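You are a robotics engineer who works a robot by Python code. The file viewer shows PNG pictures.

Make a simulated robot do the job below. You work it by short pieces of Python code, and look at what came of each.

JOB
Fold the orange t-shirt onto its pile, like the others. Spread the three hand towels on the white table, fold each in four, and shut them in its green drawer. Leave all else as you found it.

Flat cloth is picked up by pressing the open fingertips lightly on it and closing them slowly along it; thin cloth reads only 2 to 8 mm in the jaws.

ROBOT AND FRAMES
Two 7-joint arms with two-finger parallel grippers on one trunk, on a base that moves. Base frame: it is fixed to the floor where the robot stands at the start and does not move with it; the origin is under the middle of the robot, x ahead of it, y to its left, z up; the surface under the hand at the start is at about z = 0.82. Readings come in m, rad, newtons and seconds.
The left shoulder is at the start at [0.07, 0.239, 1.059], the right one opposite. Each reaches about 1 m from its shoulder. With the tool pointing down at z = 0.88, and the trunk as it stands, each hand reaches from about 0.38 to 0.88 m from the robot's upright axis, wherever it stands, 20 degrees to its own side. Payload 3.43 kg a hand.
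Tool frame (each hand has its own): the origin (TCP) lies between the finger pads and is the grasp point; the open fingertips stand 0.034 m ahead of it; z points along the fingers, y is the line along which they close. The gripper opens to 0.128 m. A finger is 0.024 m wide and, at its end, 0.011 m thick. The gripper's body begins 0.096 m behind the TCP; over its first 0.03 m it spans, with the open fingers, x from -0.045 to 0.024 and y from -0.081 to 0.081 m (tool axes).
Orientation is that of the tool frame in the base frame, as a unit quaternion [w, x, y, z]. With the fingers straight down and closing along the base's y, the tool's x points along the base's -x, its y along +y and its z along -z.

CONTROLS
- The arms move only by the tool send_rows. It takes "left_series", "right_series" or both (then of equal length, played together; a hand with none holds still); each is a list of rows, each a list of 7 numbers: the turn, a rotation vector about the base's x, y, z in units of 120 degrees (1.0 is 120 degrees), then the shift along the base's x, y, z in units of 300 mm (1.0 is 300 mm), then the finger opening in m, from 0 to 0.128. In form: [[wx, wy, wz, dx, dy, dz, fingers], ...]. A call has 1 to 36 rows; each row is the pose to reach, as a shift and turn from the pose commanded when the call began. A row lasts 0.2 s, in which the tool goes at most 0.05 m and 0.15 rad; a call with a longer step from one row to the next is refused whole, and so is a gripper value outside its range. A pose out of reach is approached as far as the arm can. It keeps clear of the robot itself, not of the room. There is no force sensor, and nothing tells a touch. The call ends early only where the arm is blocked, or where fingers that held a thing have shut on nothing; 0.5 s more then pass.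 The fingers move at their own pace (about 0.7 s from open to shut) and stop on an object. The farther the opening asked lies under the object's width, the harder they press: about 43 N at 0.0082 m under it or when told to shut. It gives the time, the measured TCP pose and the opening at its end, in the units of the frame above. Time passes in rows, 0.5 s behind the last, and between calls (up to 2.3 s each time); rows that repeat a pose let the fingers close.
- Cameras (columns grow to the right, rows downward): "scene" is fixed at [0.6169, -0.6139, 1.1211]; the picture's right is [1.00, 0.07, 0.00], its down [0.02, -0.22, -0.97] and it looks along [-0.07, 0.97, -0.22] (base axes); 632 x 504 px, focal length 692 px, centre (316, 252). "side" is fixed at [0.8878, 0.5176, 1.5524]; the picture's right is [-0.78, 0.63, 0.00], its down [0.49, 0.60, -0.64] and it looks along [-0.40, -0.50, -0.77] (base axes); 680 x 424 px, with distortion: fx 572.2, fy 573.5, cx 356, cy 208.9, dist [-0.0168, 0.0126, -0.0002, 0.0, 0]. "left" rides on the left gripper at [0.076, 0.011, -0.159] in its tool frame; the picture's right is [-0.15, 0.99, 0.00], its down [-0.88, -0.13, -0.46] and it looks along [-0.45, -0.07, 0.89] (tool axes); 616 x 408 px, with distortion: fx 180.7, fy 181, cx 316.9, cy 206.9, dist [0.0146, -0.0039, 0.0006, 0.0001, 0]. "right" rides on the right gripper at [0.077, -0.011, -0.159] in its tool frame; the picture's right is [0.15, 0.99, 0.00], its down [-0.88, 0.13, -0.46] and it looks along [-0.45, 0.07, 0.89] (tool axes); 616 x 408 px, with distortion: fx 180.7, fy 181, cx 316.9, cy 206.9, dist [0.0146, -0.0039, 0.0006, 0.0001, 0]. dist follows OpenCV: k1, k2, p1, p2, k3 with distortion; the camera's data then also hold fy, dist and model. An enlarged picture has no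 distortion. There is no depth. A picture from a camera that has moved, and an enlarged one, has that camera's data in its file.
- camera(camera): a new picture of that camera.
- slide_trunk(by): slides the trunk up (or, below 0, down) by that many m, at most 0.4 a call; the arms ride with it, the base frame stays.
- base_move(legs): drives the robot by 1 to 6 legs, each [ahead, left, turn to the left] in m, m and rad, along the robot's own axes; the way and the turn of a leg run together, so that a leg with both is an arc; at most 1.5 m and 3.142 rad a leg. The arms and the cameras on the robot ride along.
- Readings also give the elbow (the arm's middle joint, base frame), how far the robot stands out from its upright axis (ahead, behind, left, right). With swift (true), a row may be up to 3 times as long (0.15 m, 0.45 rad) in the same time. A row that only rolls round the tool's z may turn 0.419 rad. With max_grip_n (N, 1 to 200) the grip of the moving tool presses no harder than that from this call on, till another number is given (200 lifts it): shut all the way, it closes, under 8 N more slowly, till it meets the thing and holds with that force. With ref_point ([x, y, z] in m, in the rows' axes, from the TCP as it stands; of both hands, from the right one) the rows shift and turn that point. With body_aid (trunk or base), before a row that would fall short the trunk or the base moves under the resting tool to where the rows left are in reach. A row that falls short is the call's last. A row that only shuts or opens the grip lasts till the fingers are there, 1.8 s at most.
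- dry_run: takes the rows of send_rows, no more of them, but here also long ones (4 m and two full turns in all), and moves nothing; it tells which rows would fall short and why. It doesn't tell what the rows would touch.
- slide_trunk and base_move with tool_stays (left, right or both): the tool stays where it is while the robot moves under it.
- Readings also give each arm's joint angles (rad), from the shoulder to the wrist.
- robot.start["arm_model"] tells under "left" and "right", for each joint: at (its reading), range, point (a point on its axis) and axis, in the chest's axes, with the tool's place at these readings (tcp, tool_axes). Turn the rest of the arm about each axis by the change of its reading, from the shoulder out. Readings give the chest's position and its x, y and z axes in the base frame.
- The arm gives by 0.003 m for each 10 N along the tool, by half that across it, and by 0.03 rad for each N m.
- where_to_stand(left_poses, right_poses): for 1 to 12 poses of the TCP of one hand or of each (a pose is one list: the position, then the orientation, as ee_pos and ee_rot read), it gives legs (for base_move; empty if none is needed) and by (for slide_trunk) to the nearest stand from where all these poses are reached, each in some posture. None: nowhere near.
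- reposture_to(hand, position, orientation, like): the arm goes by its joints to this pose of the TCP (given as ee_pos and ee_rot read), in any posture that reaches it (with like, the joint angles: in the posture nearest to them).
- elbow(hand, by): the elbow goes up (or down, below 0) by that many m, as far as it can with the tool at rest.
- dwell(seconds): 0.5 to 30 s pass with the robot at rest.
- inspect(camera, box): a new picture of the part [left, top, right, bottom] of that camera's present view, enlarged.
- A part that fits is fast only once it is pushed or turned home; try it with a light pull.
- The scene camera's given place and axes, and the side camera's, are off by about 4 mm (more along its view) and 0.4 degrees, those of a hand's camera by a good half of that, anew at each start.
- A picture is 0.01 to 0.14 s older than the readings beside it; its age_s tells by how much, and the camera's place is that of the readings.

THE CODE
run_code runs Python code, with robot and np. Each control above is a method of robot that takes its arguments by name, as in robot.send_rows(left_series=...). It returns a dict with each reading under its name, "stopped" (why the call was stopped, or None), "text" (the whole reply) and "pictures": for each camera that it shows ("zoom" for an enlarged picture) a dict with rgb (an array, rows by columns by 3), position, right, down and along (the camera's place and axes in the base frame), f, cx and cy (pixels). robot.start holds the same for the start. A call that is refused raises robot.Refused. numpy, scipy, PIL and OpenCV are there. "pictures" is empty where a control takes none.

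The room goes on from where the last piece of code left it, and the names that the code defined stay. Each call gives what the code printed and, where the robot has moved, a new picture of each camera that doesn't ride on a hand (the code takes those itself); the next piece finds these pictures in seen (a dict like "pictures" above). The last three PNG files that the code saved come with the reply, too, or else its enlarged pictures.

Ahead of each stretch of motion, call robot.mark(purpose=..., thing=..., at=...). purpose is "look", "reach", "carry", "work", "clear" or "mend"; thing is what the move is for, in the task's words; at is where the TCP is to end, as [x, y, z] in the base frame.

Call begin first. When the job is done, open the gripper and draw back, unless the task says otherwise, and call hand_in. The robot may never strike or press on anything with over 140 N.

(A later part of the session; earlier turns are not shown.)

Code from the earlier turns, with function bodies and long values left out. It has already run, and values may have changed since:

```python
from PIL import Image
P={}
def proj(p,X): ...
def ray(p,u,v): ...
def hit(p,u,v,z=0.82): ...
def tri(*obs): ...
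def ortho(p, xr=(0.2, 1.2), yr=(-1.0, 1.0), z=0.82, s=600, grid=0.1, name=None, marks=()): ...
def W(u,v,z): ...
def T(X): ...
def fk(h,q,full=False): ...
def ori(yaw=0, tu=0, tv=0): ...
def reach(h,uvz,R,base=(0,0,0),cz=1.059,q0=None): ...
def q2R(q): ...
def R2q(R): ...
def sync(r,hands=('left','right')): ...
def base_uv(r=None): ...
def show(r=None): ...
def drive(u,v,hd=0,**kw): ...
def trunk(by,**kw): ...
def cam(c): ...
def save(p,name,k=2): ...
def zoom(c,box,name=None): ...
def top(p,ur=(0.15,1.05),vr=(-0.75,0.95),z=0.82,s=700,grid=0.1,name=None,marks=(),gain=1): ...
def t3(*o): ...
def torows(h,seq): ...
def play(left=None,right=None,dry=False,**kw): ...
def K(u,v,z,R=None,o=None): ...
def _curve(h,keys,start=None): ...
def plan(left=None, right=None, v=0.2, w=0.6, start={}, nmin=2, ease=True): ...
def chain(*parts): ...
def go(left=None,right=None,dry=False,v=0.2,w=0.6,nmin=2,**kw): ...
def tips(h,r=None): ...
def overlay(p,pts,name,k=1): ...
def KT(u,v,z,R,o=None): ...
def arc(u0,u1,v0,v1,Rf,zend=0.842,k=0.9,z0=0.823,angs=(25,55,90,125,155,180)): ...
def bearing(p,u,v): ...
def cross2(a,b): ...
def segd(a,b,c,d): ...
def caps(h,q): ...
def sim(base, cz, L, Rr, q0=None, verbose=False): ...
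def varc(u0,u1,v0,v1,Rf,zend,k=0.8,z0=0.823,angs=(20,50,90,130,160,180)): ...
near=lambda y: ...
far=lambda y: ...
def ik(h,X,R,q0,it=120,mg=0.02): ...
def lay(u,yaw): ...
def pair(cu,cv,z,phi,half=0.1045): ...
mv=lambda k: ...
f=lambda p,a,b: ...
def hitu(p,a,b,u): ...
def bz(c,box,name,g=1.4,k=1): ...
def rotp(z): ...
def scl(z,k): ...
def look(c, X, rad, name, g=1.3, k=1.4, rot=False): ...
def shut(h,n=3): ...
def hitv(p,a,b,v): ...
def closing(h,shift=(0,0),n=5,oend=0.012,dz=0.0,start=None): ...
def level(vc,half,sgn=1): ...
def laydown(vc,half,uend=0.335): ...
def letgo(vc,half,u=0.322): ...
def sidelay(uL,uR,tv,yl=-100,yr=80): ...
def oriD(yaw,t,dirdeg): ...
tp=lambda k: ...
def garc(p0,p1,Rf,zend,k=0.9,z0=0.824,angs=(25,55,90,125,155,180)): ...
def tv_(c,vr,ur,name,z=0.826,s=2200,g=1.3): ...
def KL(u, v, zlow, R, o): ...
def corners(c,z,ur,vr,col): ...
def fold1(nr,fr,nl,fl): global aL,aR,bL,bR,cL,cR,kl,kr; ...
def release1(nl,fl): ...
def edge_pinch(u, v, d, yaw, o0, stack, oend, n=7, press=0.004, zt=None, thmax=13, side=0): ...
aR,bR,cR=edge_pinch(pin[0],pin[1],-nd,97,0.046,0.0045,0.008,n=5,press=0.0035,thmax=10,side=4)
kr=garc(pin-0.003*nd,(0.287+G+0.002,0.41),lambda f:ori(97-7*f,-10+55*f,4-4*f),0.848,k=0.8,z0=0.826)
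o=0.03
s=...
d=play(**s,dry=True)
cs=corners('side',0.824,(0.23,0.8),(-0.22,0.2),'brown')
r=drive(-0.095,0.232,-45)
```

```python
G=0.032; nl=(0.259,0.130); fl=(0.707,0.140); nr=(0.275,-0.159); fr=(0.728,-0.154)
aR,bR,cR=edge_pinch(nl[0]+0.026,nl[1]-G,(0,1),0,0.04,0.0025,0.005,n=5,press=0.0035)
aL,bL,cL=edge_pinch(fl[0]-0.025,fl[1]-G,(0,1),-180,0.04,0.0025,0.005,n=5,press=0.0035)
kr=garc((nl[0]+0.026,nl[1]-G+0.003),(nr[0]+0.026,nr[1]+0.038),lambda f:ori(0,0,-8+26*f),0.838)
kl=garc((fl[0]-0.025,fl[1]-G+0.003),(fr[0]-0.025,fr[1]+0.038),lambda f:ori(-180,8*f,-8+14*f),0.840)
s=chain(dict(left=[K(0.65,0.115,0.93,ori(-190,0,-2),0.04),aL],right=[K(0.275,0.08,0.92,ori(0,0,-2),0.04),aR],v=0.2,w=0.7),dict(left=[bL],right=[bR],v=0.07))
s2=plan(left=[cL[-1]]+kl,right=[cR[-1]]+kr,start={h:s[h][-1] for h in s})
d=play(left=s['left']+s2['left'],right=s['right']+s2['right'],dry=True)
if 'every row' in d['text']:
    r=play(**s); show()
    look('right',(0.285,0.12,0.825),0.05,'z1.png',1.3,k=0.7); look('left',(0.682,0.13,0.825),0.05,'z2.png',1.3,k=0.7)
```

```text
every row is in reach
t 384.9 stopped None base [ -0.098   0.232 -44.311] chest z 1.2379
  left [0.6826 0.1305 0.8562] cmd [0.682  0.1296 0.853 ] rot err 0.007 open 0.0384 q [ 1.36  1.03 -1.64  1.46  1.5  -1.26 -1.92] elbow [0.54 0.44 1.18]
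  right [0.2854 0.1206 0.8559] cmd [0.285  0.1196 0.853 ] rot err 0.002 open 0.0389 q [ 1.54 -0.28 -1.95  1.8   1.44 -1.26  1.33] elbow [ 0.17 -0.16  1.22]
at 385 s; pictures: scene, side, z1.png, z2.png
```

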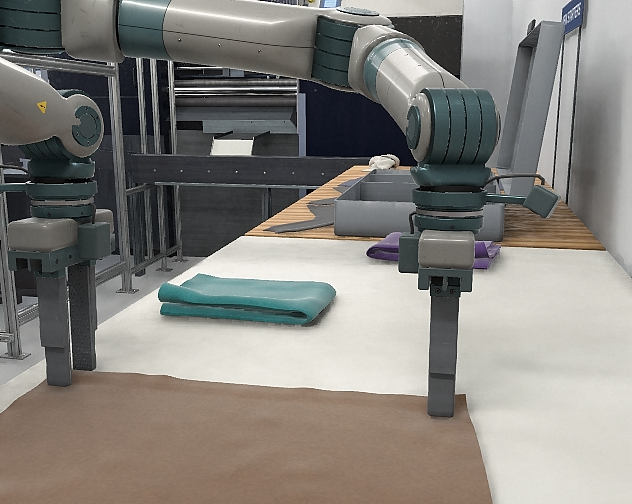

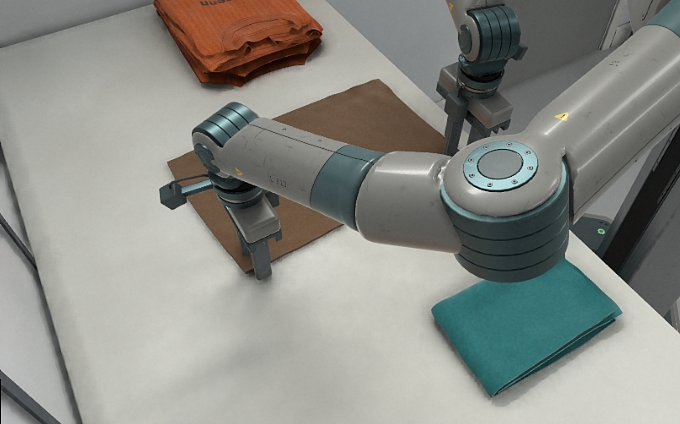

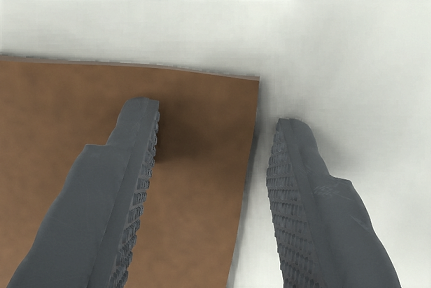

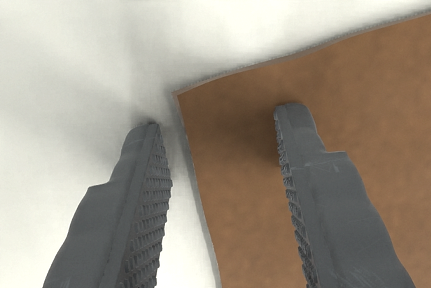

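```python
r=play(left=cL[:-1],right=cR[:-1]); show()
if min(r['left_opening'],r['right_opening'])>0.0015:
    robot.mark(purpose='work',thing='brown hand towel',at=kl[-1][0].tolist())
    r=go(left=kl,right=kr,v=0.15); show()
    tv_('right',(-0.22,0.05),(0.23,0.46),'o1.png',s=1700); tv_('left',(-0.22,0.05),(0.55,0.78),'o2.png',s=1700)
```

```text
t 387.1 stopped None base [ -0.098   0.232 -44.311] chest z 1.2383
  left [0.6828 0.1169 0.8563] cmd [0.682  0.1158 0.8538] rot err 0.006 open 0.0038 q [ 1.33  1.05 -1.6   1.47  1.52 -1.17 -1.94] elbow [0.53 0.45 1.18]
  right [0.2854 0.1073 0.8561] cmd [0.285  0.1058 0.8538] rot err 0.007 open 0.0042 q [ 1.55 -0.3  -1.96  1.79  1.42 -1.35  1.35] elbow [ 0.18 -0.15  1.22]
t 390.3 stopped None base [ -0.098   0.232 -44.368] chest z 1.2373
  left [ 0.6996 -0.1195  0.8735] cmd [ 0.6983 -0.1195  0.8735] rot err 0.006 open 0.0038 q [ 1.42  0.31 -1.64  0.63  1.4  -1.41 -2.01] elbow [0.48 0.14 1.17]
  right [ 0.3011 -0.1311  0.8702] cmd [ 0.301  -0.1315  0.8703] rot err 0.003 open 0.0042 q [ 1.43  0.33 -1.75  1.64  1.7  -1.2   0.48] elbow [ 0.   -0.35  1.18]
at 391 s; pictures: scene, side, o1.png, o2.png
```

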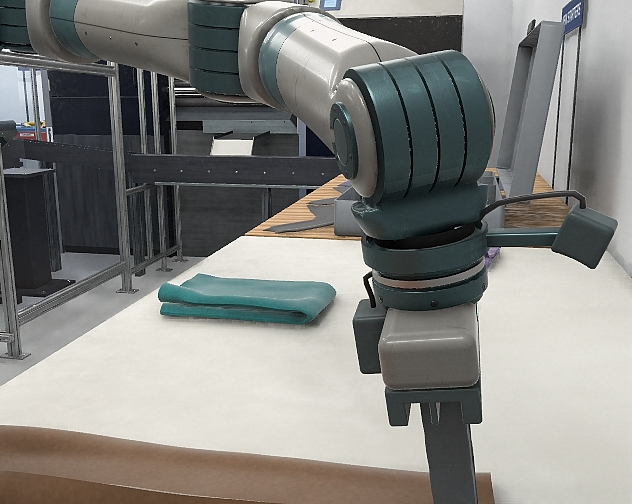

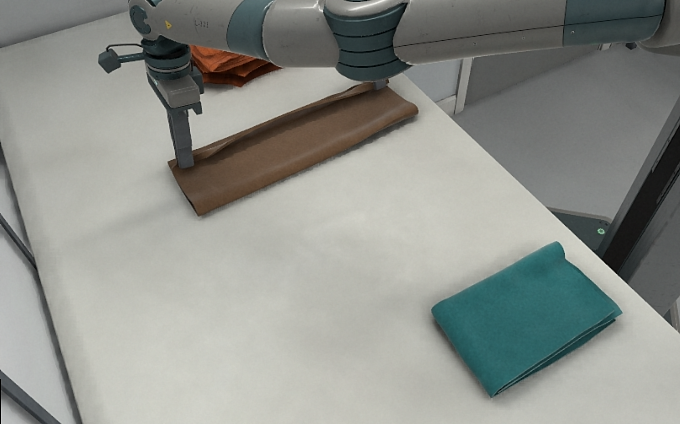

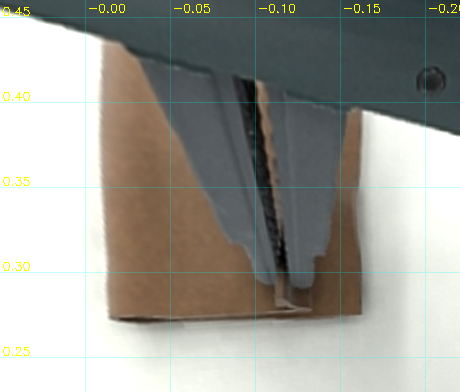

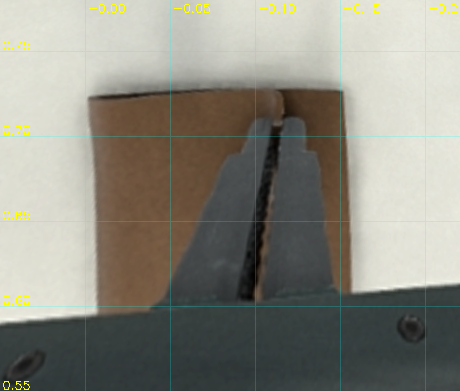

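```python
o=0.028; uR=0.301; uL=0.703; vR=-0.122; vL=-0.116
s=chain(dict(right=[KL(uR,vR,0.8345,ori(0,0,14),o)],left=[KL(uL,vL,0.8345,ori(-180,8,4),o)],nmin=2,ease=False),
        dict(right=[KL(uR,vR-0.042,0.836,ori(0,0,6),o),KL(uR,vR-0.06,0.875,ori(0),o),KL(uR-0.03,vR-0.06,0.94,ori(0),o)],
             left=[KL(uL,vL-0.042,0.8355,ori(-180,10,-2),o),KL(uL,vL-0.052,0.875,ori(-176,10,-4),o),KL(uL-0.02,vL,0.94,ori(-160,6,-2),o)],v=0.11))
d=play(**s,dry=True)
if 'every row' in d['text']:
    r=play(**s); show()
    tv_('right',(-0.22,0.05),(0.23,0.5),'o1.png',s=1500,z=0.828); tv_('left',(-0.22,0.05),(0.51,0.78),'o2.png',s=1500,z=0.828); save(P['right'],'r.png',1.3)
```

```text
every row is in reach
t 394.2 stopped None base [ -0.098   0.232 -44.368] chest z 1.2379
  left [ 0.6788 -0.1137  0.9764] cmd [ 0.6794 -0.1148  0.9765] rot err 0.002 open 0.0278 q [ 1.55  0.5  -1.6   1.01  1.48 -1.46 -1.5 ] elbow [0.52 0.21 1.23]
  right [ 0.2719 -0.1819  0.9737] cmd [ 0.271 -0.182  0.974] rot err 0.003 open 0.0282 q [ 1.69  0.37 -1.79  1.83  1.62 -1.37  0.68] elbow [-0.01 -0.36  1.28]
at 394 s; pictures: scene, side, o1.png, o2.png, r.png
```

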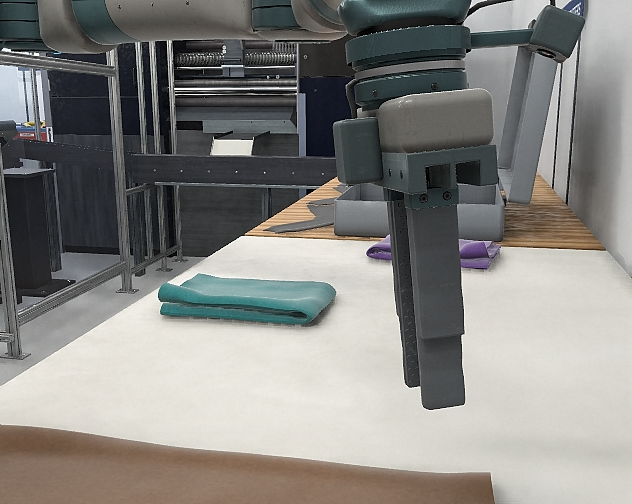

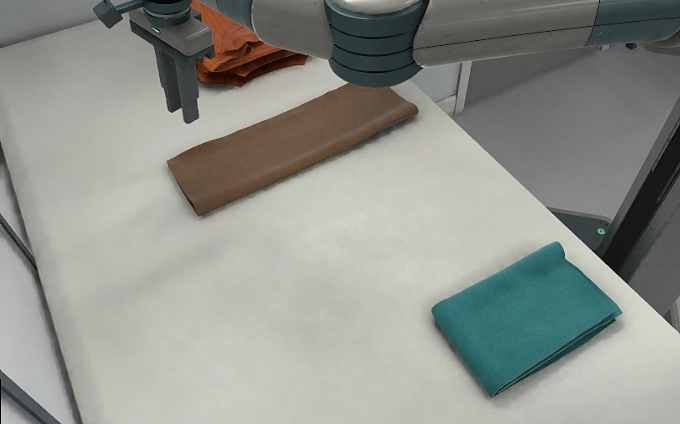

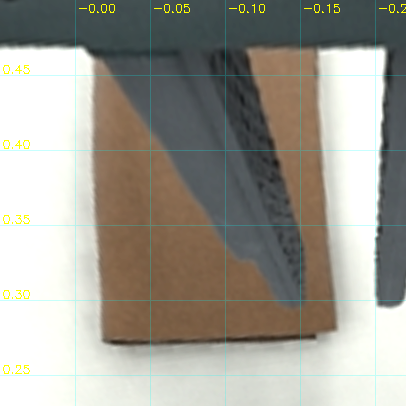

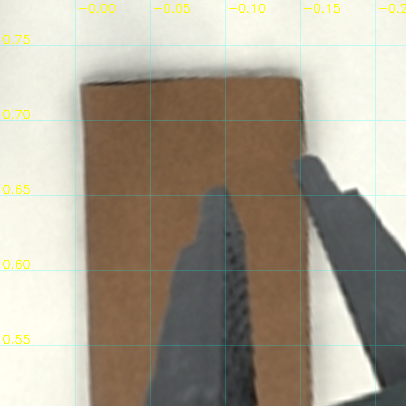

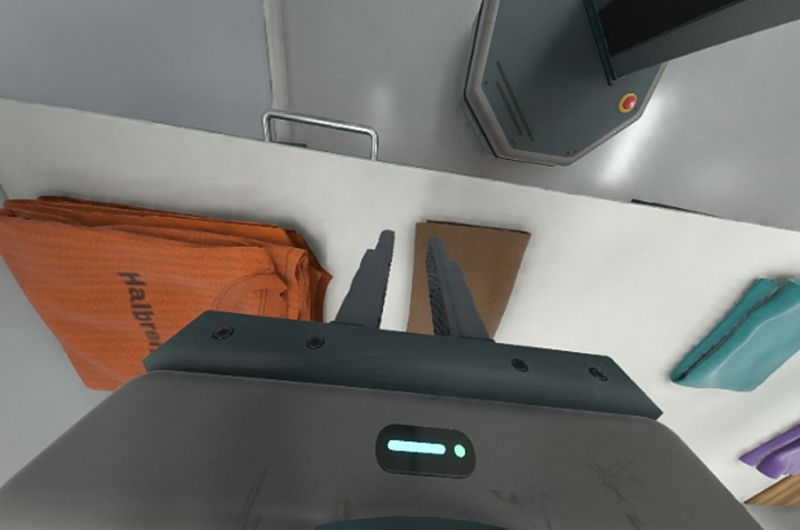

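```python
G=0.036
nd=np.array([-0.9995,-0.03]); e0=np.array([0.727,-0.077]); pin=e0+G*nd
aL,bL,cL=edge_pinch(pin[0],pin[1],-nd,-88,0.046,0.0045,0.008,n=5,press=0.0035,thmax=11)
kl=garc(pin-0.003*nd,(0.307,-0.091),lambda f:ori(-88-2*f,-11+51*f,0),0.849,k=0.8,z0=0.826)
robot.mark(purpose='reach',thing='brown hand towel',at=bL[0].tolist())
park=K(0.04,-0.33,0.98,ori(0),0.05)
s=chain(dict(left=[aL],right=[park],v=0.2,w=0.7),dict(left=[bL],v=0.07))
s2=plan(left=[cL[-1]]+kl,start={'left':s['left'][-1]})
d=play(right=s['right'],left=s['left']+s2['left'],dry=True)
if 'every row' in d['text']:
    r=play(**s); show(); look('left',(0.715,-0.077,0.825),0.07,'z1.png',1.3,k=0.7)
    R9=scl(rotp(cam('right')),1.6); Image.fromarray(np.clip(R9['rgb']*1.2,0,255).astype('uint8')).save('r.png')
```

```text
left hand would fall short: row 15 (row 15: the arm is stretched; short by 0.004 m and 0.035 rad; another posture of the arm reaches the last pose; with body_aid the robot looks for a place from which the rows are in reach)
at 394 s; pictures: scene, side
```

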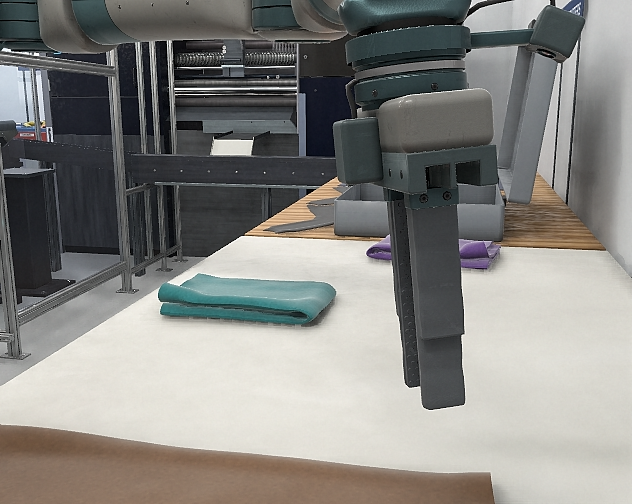

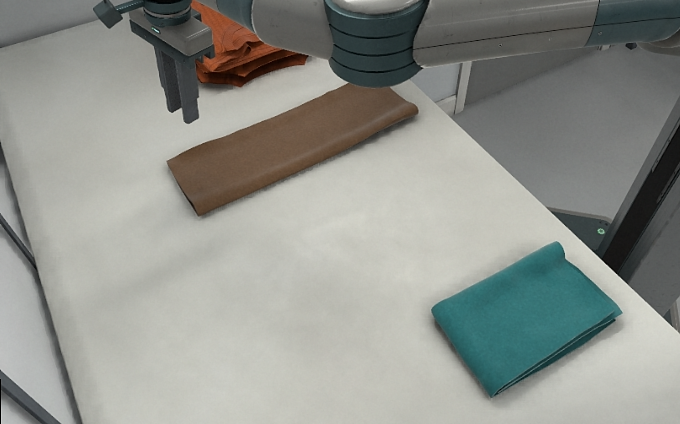

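```python
aL,bL,cL=edge_pinch(pin[0],pin[1],-nd,-88,0.046,0.0045,0.008,n=5,press=0.0035,thmax=10,side=-5)
print(T(bL[1][:,2]))
kl=garc(pin-0.003*nd,(0.307,-0.091),lambda f:ori(-88-2*f,-9+49*f,-5+5*f),0.849,k=0.8,z0=0.826)
s=chain(dict(left=[aL],right=[park],v=0.2,w=0.7),dict(left=[bL],v=0.07))
s2=plan(left=[cL[-1]]+kl,start={'left':s['left'][-1]})
d=play(right=s['right'],left=s['left']+s2['left'],dry=True)
if 'every row' in d['text']:
    r=play(**s); show(); look('left',(0.715,-0.077,0.825),0.07,'z1.png',1.3,k=0.7)
    R9=scl(rotp(cam('right')),1.6); Image.fromarray(np.clip(R9['rgb']*1.2,0,255).astype('uint8')).save('r.png')
```

```text
[-0.076  -0.0895 -0.9931]
every row is in reach
t 398.2 stopped None base [ -0.098   0.232 -44.368] chest z 1.2382
  left [ 0.7159 -0.0744  0.8582] cmd [ 0.7165 -0.0743  0.855 ] rot err 0.003 open 0.045 q [ 1.36  0.44 -1.49  0.59  1.59 -1.38 -0.63] elbow [0.51 0.19 1.16]
  right [ 0.0405 -0.3297  0.9797] cmd [ 0.04 -0.33  0.98] rot err 0.004 open 0.0491 q [ 1.74  1.03 -1.85  2.16  1.57 -1.41  0.35] elbow [-0.29 -0.41  1.27]
at 398 s; pictures: scene, side, z1.png, r.png
```

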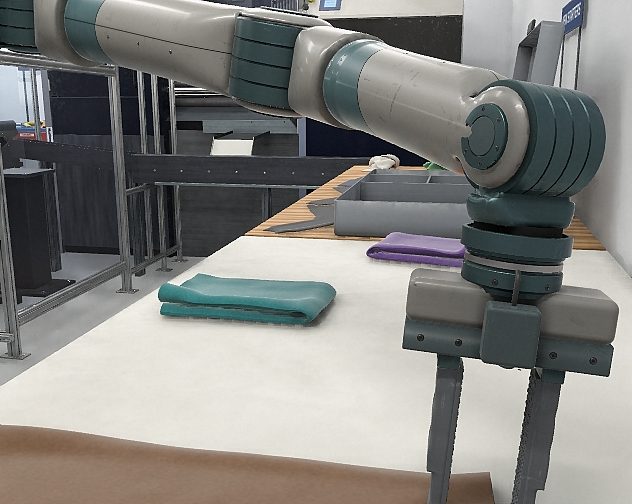

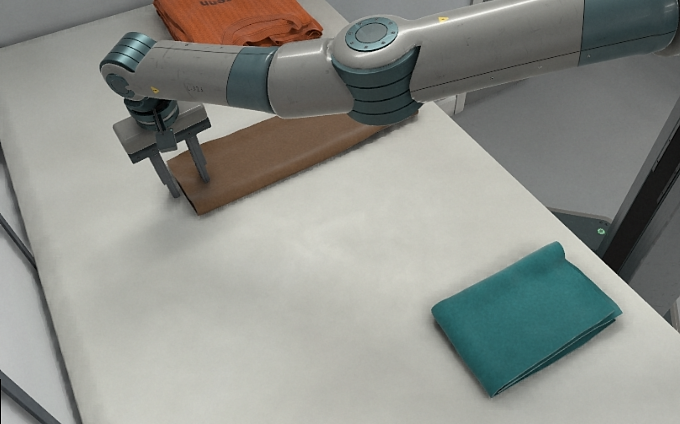

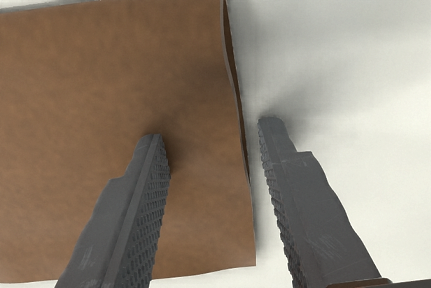

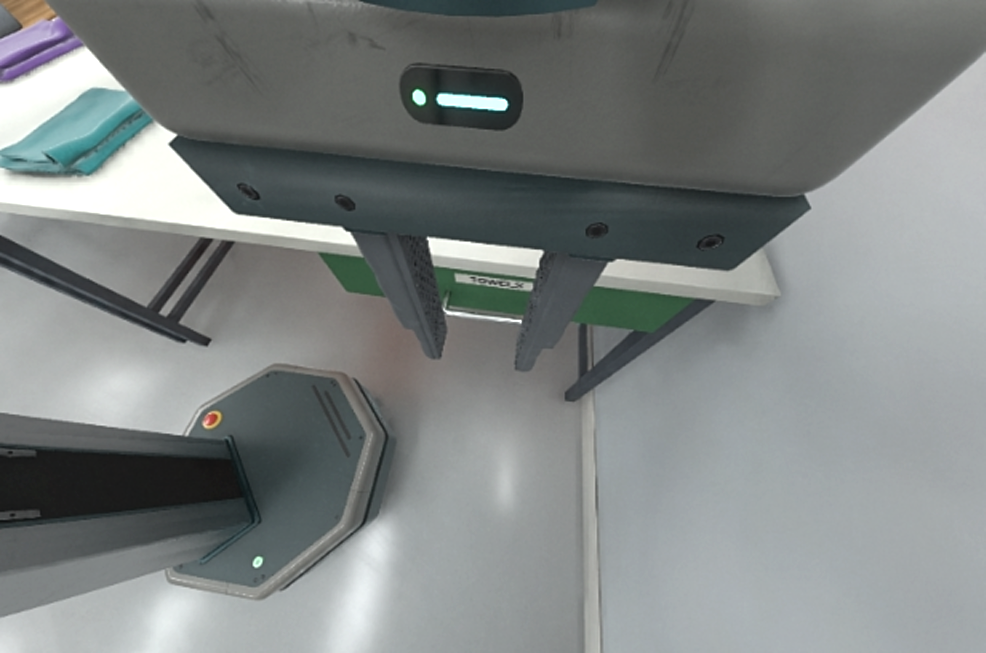

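```python
r=play(left=cL[:-1]); show(); look('left',(0.695,-0.077,0.83),0.06,'z1.png',1.3,k=0.7)
if r['left_opening']>0.005:
    robot.mark(purpose='work',thing='brown hand towel',at=kl[-1][0].tolist())
    r=go(left=kl,v=0.16); show()
    bz('side',[270,50,450,180],'z2.png',1.4); tv_('left',(-0.2,0.04),(0.23,0.56),'o2.png',s=1400,z=0.834)
```

```text
t 400.1 stopped None base [ -0.098   0.232 -44.368] chest z 1.2382
  left [ 0.7007 -0.0752  0.8583] cmd [ 0.7007 -0.0748  0.8551] rot err 0.006 open 0.0078 q [ 1.35  0.41 -1.46  0.5   1.64 -1.45 -0.69] elbow [0.5  0.18 1.15]
  right [ 0.0403 -0.3296  0.9797] cmd [ 0.04 -0.33  0.98] rot err 0.004 open 0.0491 q [ 1.74  1.03 -1.85  2.16  1.57 -1.41  0.34] elbow [-0.29 -0.41  1.27]
t 405.3 stopped None base [ -0.098   0.232 -44.368] chest z 1.2382
  left [ 0.2849 -0.0907  0.876 ] cmd [ 0.2851 -0.091   0.875 ] rot err 0.006 open 0.007 q [ 1.55  0.   -2.08  1.99  1.12 -1.78  1.27] elbow [0.41 0.04 1.21]
  right [ 0.0401 -0.3298  0.9797] cmd [ 0.04 -0.33  0.98] rot err 0.004 open 0.0491 q [ 1.75  1.03 -1.86  2.16  1.57 -1.4   0.35] elbow [-0.28 -0.41  1.27]
at 405 s; pictures: scene, side, z1.png, z2.png, o2.png
```

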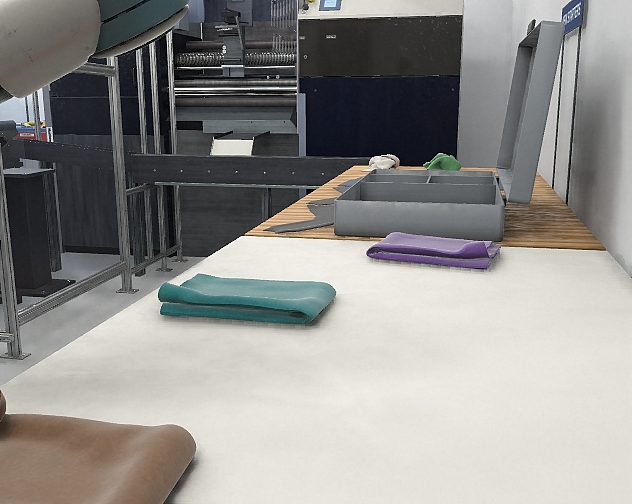

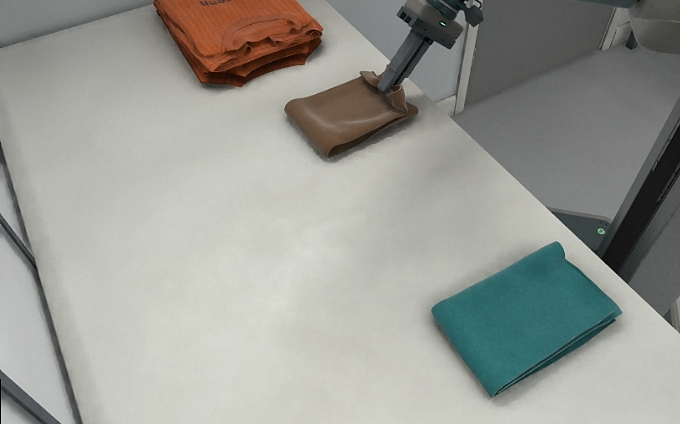

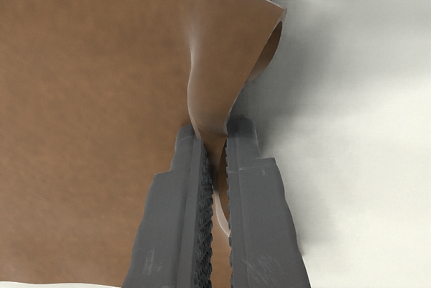

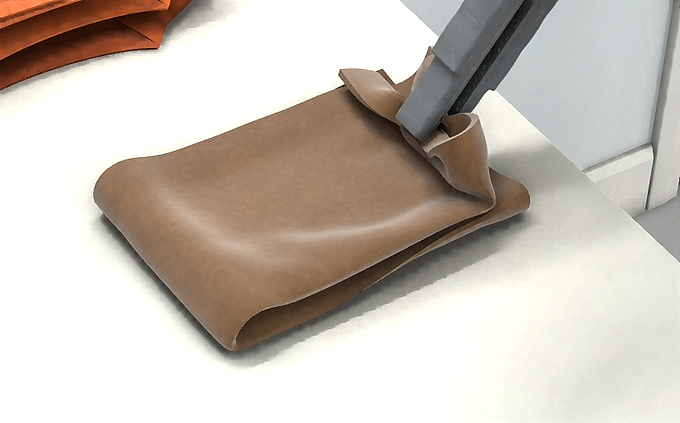

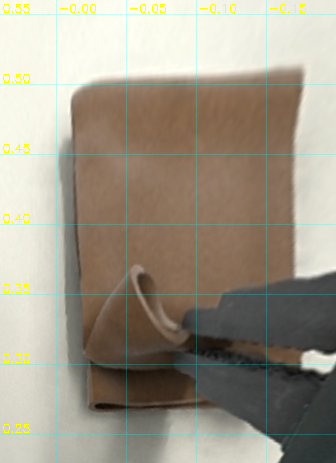

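```python
o=0.03
s=chain(dict(left=[KL(0.306,-0.089,0.840,ori(-90,28),o)],nmin=3,ease=False),
        dict(left=[KL(0.297,-0.084,0.842,ori(-90,10),o),KL(0.252,-0.080,0.843,ori(-90,0),o),KL(0.25,-0.07,0.93,ori(-90,0),o)],v=0.1))
d=play(**s,dry=True)
if 'every row' in d['text']:
    r=play(**s); show()
    bz('side',[270,50,450,180],'z2.png',1.4); tv_('left',(-0.2,0.04),(0.23,0.56),'o2.png',s=1400,z=0.834)
```

```text
every row is in reach
t 408.9 stopped None base [ -0.098   0.232 -44.368] chest z 1.2354
  left [ 0.2493 -0.0693  0.9641] cmd [ 0.25  -0.07   0.964] rot err 0.006 open 0.0301 q [ 1.63  0.36 -1.74  2.11  1.54 -1.42  0.95] elbow [0.5  0.16 1.25]
  right [ 0.04   -0.3299  0.9797] cmd [ 0.04 -0.33  0.98] rot err 0.004 open 0.0491 q [ 1.76  1.03 -1.86  2.16  1.58 -1.41  0.34] elbow [-0.29 -0.41  1.27]
at 409 s; pictures: scene, side, z2.png, o2.png
```

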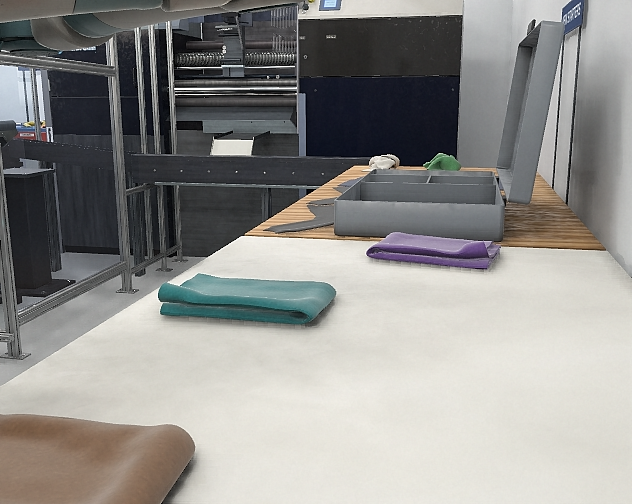

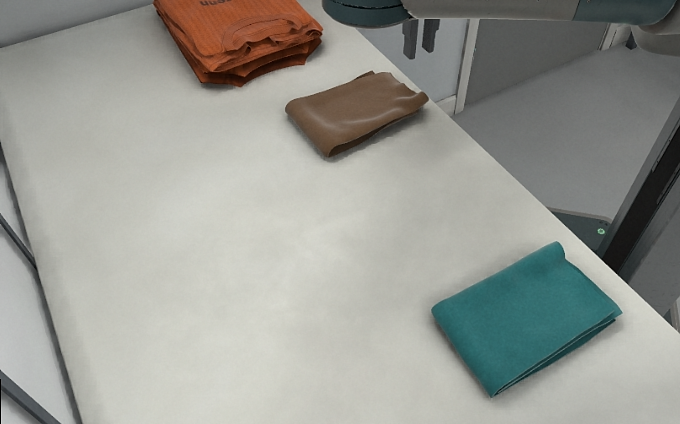

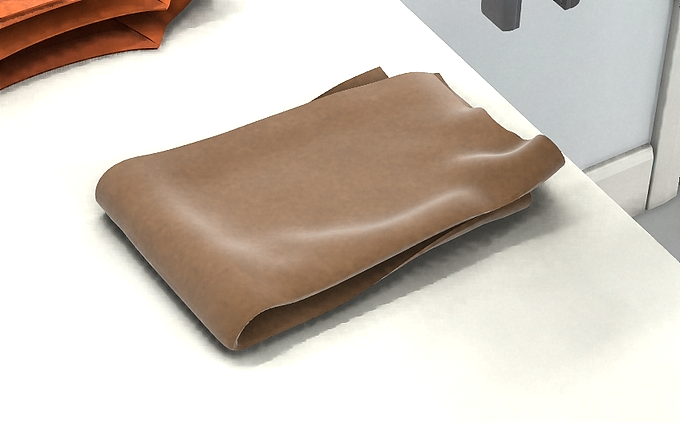

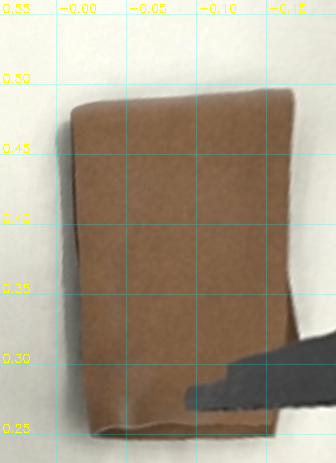

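```python
show()
import inspect as _i
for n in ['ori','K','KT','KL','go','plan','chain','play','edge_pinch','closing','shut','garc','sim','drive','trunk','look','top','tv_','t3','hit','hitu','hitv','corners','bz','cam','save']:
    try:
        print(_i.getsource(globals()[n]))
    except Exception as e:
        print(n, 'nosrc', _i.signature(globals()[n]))
```

```text
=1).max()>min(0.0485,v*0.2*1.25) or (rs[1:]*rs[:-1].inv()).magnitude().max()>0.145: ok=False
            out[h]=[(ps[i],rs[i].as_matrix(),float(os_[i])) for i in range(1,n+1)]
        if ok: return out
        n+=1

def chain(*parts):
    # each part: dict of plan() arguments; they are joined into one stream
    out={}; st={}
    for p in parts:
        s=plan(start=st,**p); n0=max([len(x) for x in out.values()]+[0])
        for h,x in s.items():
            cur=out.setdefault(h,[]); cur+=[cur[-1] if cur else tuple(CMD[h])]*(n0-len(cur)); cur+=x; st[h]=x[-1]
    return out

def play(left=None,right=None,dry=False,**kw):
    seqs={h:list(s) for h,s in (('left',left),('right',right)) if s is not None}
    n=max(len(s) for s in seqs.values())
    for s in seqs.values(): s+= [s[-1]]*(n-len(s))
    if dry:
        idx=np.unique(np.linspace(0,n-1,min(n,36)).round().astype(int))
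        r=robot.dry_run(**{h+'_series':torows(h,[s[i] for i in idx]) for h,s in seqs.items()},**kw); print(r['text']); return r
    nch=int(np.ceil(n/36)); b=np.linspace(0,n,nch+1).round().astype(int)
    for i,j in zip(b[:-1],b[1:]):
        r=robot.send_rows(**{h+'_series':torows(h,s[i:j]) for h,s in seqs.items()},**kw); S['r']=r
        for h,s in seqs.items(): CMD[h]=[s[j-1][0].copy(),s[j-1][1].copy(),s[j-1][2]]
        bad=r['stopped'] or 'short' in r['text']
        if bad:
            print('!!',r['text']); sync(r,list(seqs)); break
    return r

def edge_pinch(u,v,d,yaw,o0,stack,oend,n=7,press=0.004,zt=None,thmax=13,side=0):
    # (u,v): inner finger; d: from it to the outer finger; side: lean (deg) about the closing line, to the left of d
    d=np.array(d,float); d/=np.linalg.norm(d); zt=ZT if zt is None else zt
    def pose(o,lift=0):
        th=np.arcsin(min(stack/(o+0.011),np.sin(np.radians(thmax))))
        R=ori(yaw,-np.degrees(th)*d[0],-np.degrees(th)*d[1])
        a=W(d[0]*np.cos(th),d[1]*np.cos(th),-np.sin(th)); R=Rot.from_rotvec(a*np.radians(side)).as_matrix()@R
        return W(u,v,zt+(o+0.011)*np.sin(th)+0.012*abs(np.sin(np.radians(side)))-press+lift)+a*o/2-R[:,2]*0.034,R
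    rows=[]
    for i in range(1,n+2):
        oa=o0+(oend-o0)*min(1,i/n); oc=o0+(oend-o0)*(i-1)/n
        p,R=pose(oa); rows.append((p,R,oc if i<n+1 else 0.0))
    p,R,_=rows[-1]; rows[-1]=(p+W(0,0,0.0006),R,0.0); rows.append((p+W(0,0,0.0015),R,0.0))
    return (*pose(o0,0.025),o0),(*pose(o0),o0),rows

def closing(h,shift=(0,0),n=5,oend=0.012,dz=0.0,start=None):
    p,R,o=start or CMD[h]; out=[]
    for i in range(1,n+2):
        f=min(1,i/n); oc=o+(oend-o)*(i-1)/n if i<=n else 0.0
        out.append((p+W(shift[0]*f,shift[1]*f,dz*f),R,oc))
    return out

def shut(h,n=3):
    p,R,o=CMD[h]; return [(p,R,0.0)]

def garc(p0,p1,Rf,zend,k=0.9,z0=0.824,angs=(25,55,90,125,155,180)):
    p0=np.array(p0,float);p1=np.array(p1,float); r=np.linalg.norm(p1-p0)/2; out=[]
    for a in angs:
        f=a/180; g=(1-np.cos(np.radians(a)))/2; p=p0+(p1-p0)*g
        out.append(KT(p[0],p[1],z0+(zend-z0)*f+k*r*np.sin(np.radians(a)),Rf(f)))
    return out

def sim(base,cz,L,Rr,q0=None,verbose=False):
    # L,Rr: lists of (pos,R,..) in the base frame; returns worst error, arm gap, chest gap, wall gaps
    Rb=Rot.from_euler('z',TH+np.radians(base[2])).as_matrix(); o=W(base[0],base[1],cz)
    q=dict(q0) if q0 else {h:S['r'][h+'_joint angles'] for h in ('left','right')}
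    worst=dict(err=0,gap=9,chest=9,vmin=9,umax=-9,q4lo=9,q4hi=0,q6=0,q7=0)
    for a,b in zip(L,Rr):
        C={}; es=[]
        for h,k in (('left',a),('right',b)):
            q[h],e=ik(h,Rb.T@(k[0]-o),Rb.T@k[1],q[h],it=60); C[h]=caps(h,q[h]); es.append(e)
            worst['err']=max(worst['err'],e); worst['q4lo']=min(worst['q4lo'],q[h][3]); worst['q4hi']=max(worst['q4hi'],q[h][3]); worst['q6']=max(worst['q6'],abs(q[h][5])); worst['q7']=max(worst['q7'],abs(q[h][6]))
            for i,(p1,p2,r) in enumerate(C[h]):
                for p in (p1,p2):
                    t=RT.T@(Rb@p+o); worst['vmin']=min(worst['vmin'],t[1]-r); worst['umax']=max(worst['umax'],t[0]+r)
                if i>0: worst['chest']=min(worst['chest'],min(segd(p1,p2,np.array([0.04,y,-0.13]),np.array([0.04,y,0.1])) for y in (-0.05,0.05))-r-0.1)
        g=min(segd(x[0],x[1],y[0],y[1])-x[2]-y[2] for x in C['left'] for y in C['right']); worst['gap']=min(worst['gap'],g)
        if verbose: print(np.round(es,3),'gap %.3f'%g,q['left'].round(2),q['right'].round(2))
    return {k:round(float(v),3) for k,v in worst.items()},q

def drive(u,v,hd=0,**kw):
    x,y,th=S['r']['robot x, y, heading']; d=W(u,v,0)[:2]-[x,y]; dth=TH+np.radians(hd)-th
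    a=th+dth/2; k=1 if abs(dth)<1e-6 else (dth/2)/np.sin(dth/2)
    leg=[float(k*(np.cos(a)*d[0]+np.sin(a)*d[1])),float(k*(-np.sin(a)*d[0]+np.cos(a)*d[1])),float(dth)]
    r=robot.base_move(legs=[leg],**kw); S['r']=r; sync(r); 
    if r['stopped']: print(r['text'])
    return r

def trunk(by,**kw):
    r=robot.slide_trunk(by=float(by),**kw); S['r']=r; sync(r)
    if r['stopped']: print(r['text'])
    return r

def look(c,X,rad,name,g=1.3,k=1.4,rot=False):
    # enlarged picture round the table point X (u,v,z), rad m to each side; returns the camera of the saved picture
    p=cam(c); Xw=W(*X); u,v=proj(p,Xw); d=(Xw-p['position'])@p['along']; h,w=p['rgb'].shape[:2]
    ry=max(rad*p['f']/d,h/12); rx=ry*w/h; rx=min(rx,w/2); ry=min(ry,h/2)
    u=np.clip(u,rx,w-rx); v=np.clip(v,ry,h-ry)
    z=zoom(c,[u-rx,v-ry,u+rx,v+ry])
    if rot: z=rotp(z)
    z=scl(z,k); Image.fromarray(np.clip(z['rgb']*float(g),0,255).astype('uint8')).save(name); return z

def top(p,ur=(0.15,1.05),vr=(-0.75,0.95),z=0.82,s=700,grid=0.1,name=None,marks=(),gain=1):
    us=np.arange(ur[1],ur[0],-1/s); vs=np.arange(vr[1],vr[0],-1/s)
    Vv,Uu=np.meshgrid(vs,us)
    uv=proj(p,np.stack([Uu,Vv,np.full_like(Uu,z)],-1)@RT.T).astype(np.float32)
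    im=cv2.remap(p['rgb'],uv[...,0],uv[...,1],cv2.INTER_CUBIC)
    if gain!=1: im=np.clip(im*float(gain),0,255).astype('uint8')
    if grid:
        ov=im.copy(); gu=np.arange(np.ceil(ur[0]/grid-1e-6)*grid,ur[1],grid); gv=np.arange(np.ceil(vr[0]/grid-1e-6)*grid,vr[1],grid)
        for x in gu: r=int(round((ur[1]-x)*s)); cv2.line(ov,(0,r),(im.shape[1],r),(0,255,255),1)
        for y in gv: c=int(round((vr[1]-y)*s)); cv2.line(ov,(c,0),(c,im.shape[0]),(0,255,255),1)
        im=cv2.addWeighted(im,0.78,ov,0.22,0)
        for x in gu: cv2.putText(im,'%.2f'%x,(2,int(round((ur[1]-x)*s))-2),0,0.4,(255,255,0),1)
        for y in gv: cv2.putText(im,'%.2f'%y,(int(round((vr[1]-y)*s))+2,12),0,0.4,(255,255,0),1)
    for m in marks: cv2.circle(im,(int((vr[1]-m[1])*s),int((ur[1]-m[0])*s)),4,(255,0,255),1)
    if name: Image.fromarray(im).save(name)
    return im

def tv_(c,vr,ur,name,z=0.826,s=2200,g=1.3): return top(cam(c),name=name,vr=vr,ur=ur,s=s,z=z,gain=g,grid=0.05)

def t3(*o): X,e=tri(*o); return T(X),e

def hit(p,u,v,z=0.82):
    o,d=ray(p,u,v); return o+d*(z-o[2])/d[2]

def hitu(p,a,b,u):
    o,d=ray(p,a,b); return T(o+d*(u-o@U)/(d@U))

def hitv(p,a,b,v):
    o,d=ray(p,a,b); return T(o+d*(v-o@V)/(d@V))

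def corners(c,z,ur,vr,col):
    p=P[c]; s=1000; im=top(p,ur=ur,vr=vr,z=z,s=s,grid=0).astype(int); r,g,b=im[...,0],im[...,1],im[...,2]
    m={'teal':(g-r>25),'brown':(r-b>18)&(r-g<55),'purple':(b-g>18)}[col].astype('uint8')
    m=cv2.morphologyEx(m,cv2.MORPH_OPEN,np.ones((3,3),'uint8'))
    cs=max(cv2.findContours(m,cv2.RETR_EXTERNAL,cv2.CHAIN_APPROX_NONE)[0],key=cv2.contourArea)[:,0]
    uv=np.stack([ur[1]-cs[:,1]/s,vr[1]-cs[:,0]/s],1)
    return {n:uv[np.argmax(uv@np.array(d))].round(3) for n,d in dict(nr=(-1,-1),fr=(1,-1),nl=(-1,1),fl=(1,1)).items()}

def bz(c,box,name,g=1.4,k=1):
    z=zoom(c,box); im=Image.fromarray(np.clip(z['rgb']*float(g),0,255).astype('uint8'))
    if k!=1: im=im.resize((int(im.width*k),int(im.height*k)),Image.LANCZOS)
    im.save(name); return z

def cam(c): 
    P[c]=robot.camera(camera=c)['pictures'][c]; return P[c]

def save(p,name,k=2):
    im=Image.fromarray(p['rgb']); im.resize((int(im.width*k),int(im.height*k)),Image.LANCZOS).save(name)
at 409 s; pictures: none, as the robot has not moved
```

```python
save(cam('scene'),'a.png',1.6); save(cam('side'),'b.png',1.6)
p=rotp(cam('right')); save(p,'c.png',2)
```

```text
at 409 s; pictures: a.png, b.png, c.png
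```

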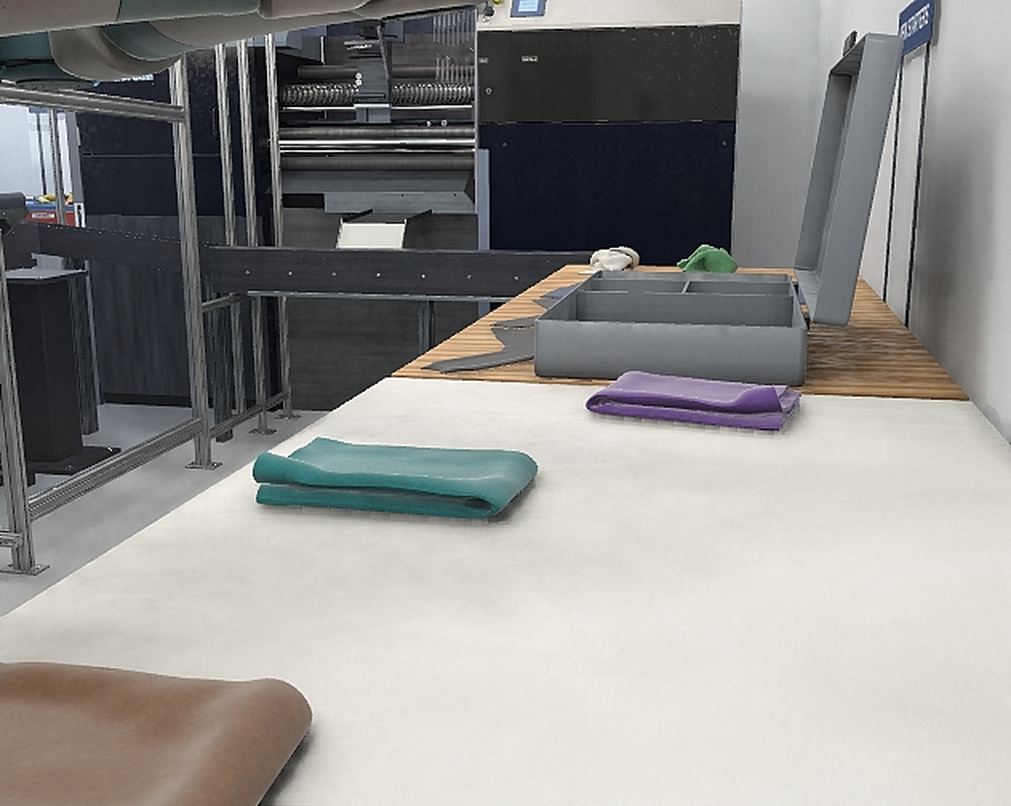

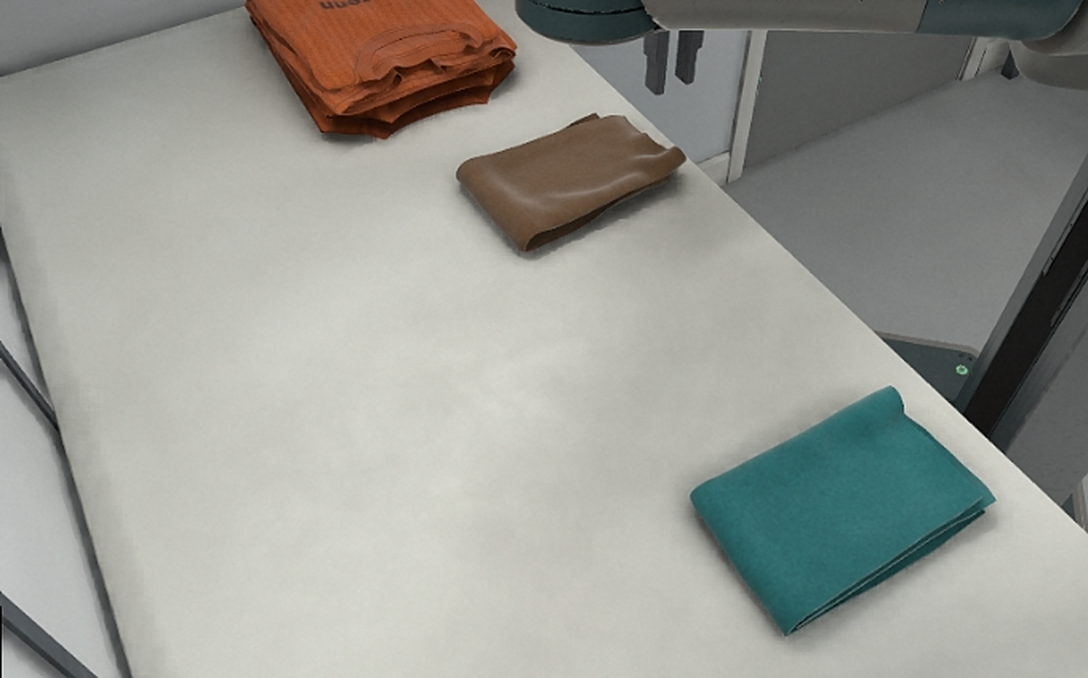

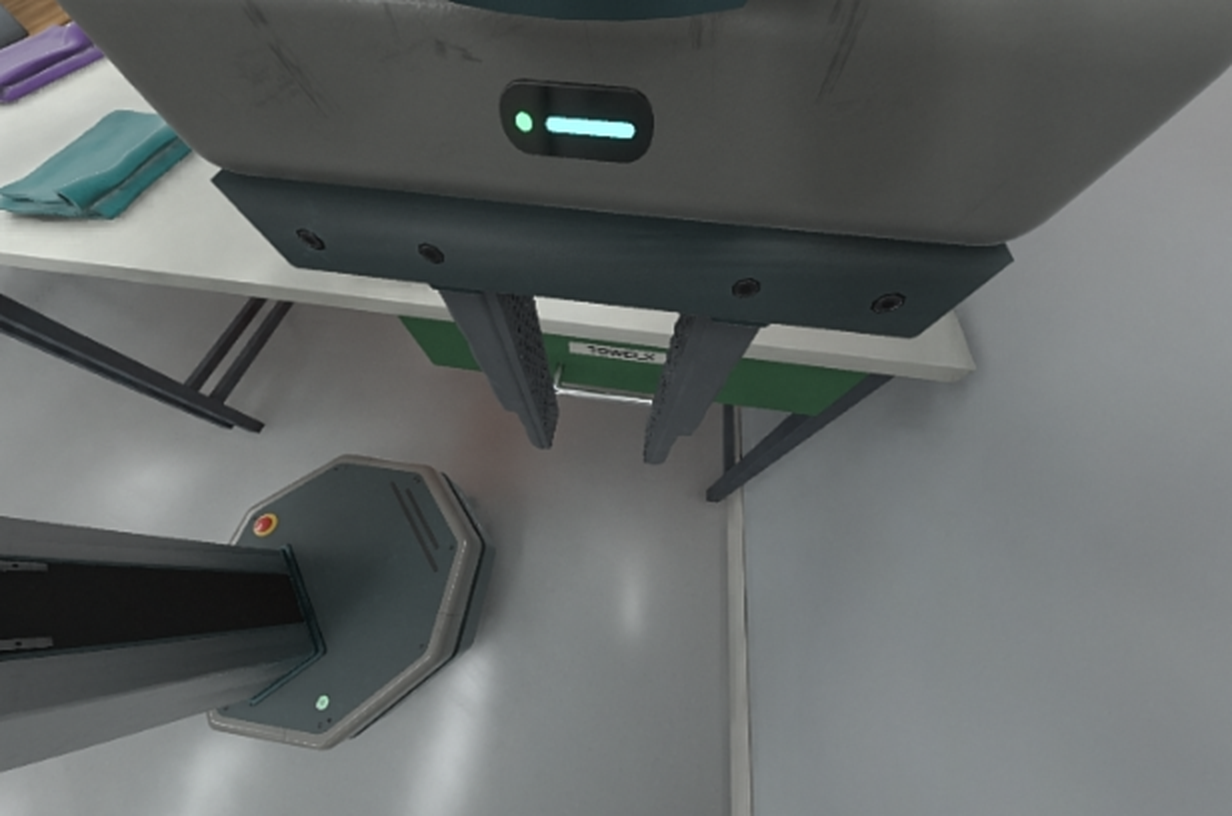

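```python
Za=look('right',(0.2,-0.328,0.73),0.16,'a.png',g=1.5,k=2,rot=True)
p=cam('left'); save(rotp(p),'b.png',2)
Zb=look('left',(0.2,-0.328,0.73),0.16,'c.png',g=1.5,k=2,rot=True)
print(T(P['left']['position']),T(P['right']['position']))
```

```text
[0.259  0.007  1.1236] [-0.0369 -0.3418  1.1389]
at 409 s; pictures: a.png, b.png, c.png
```

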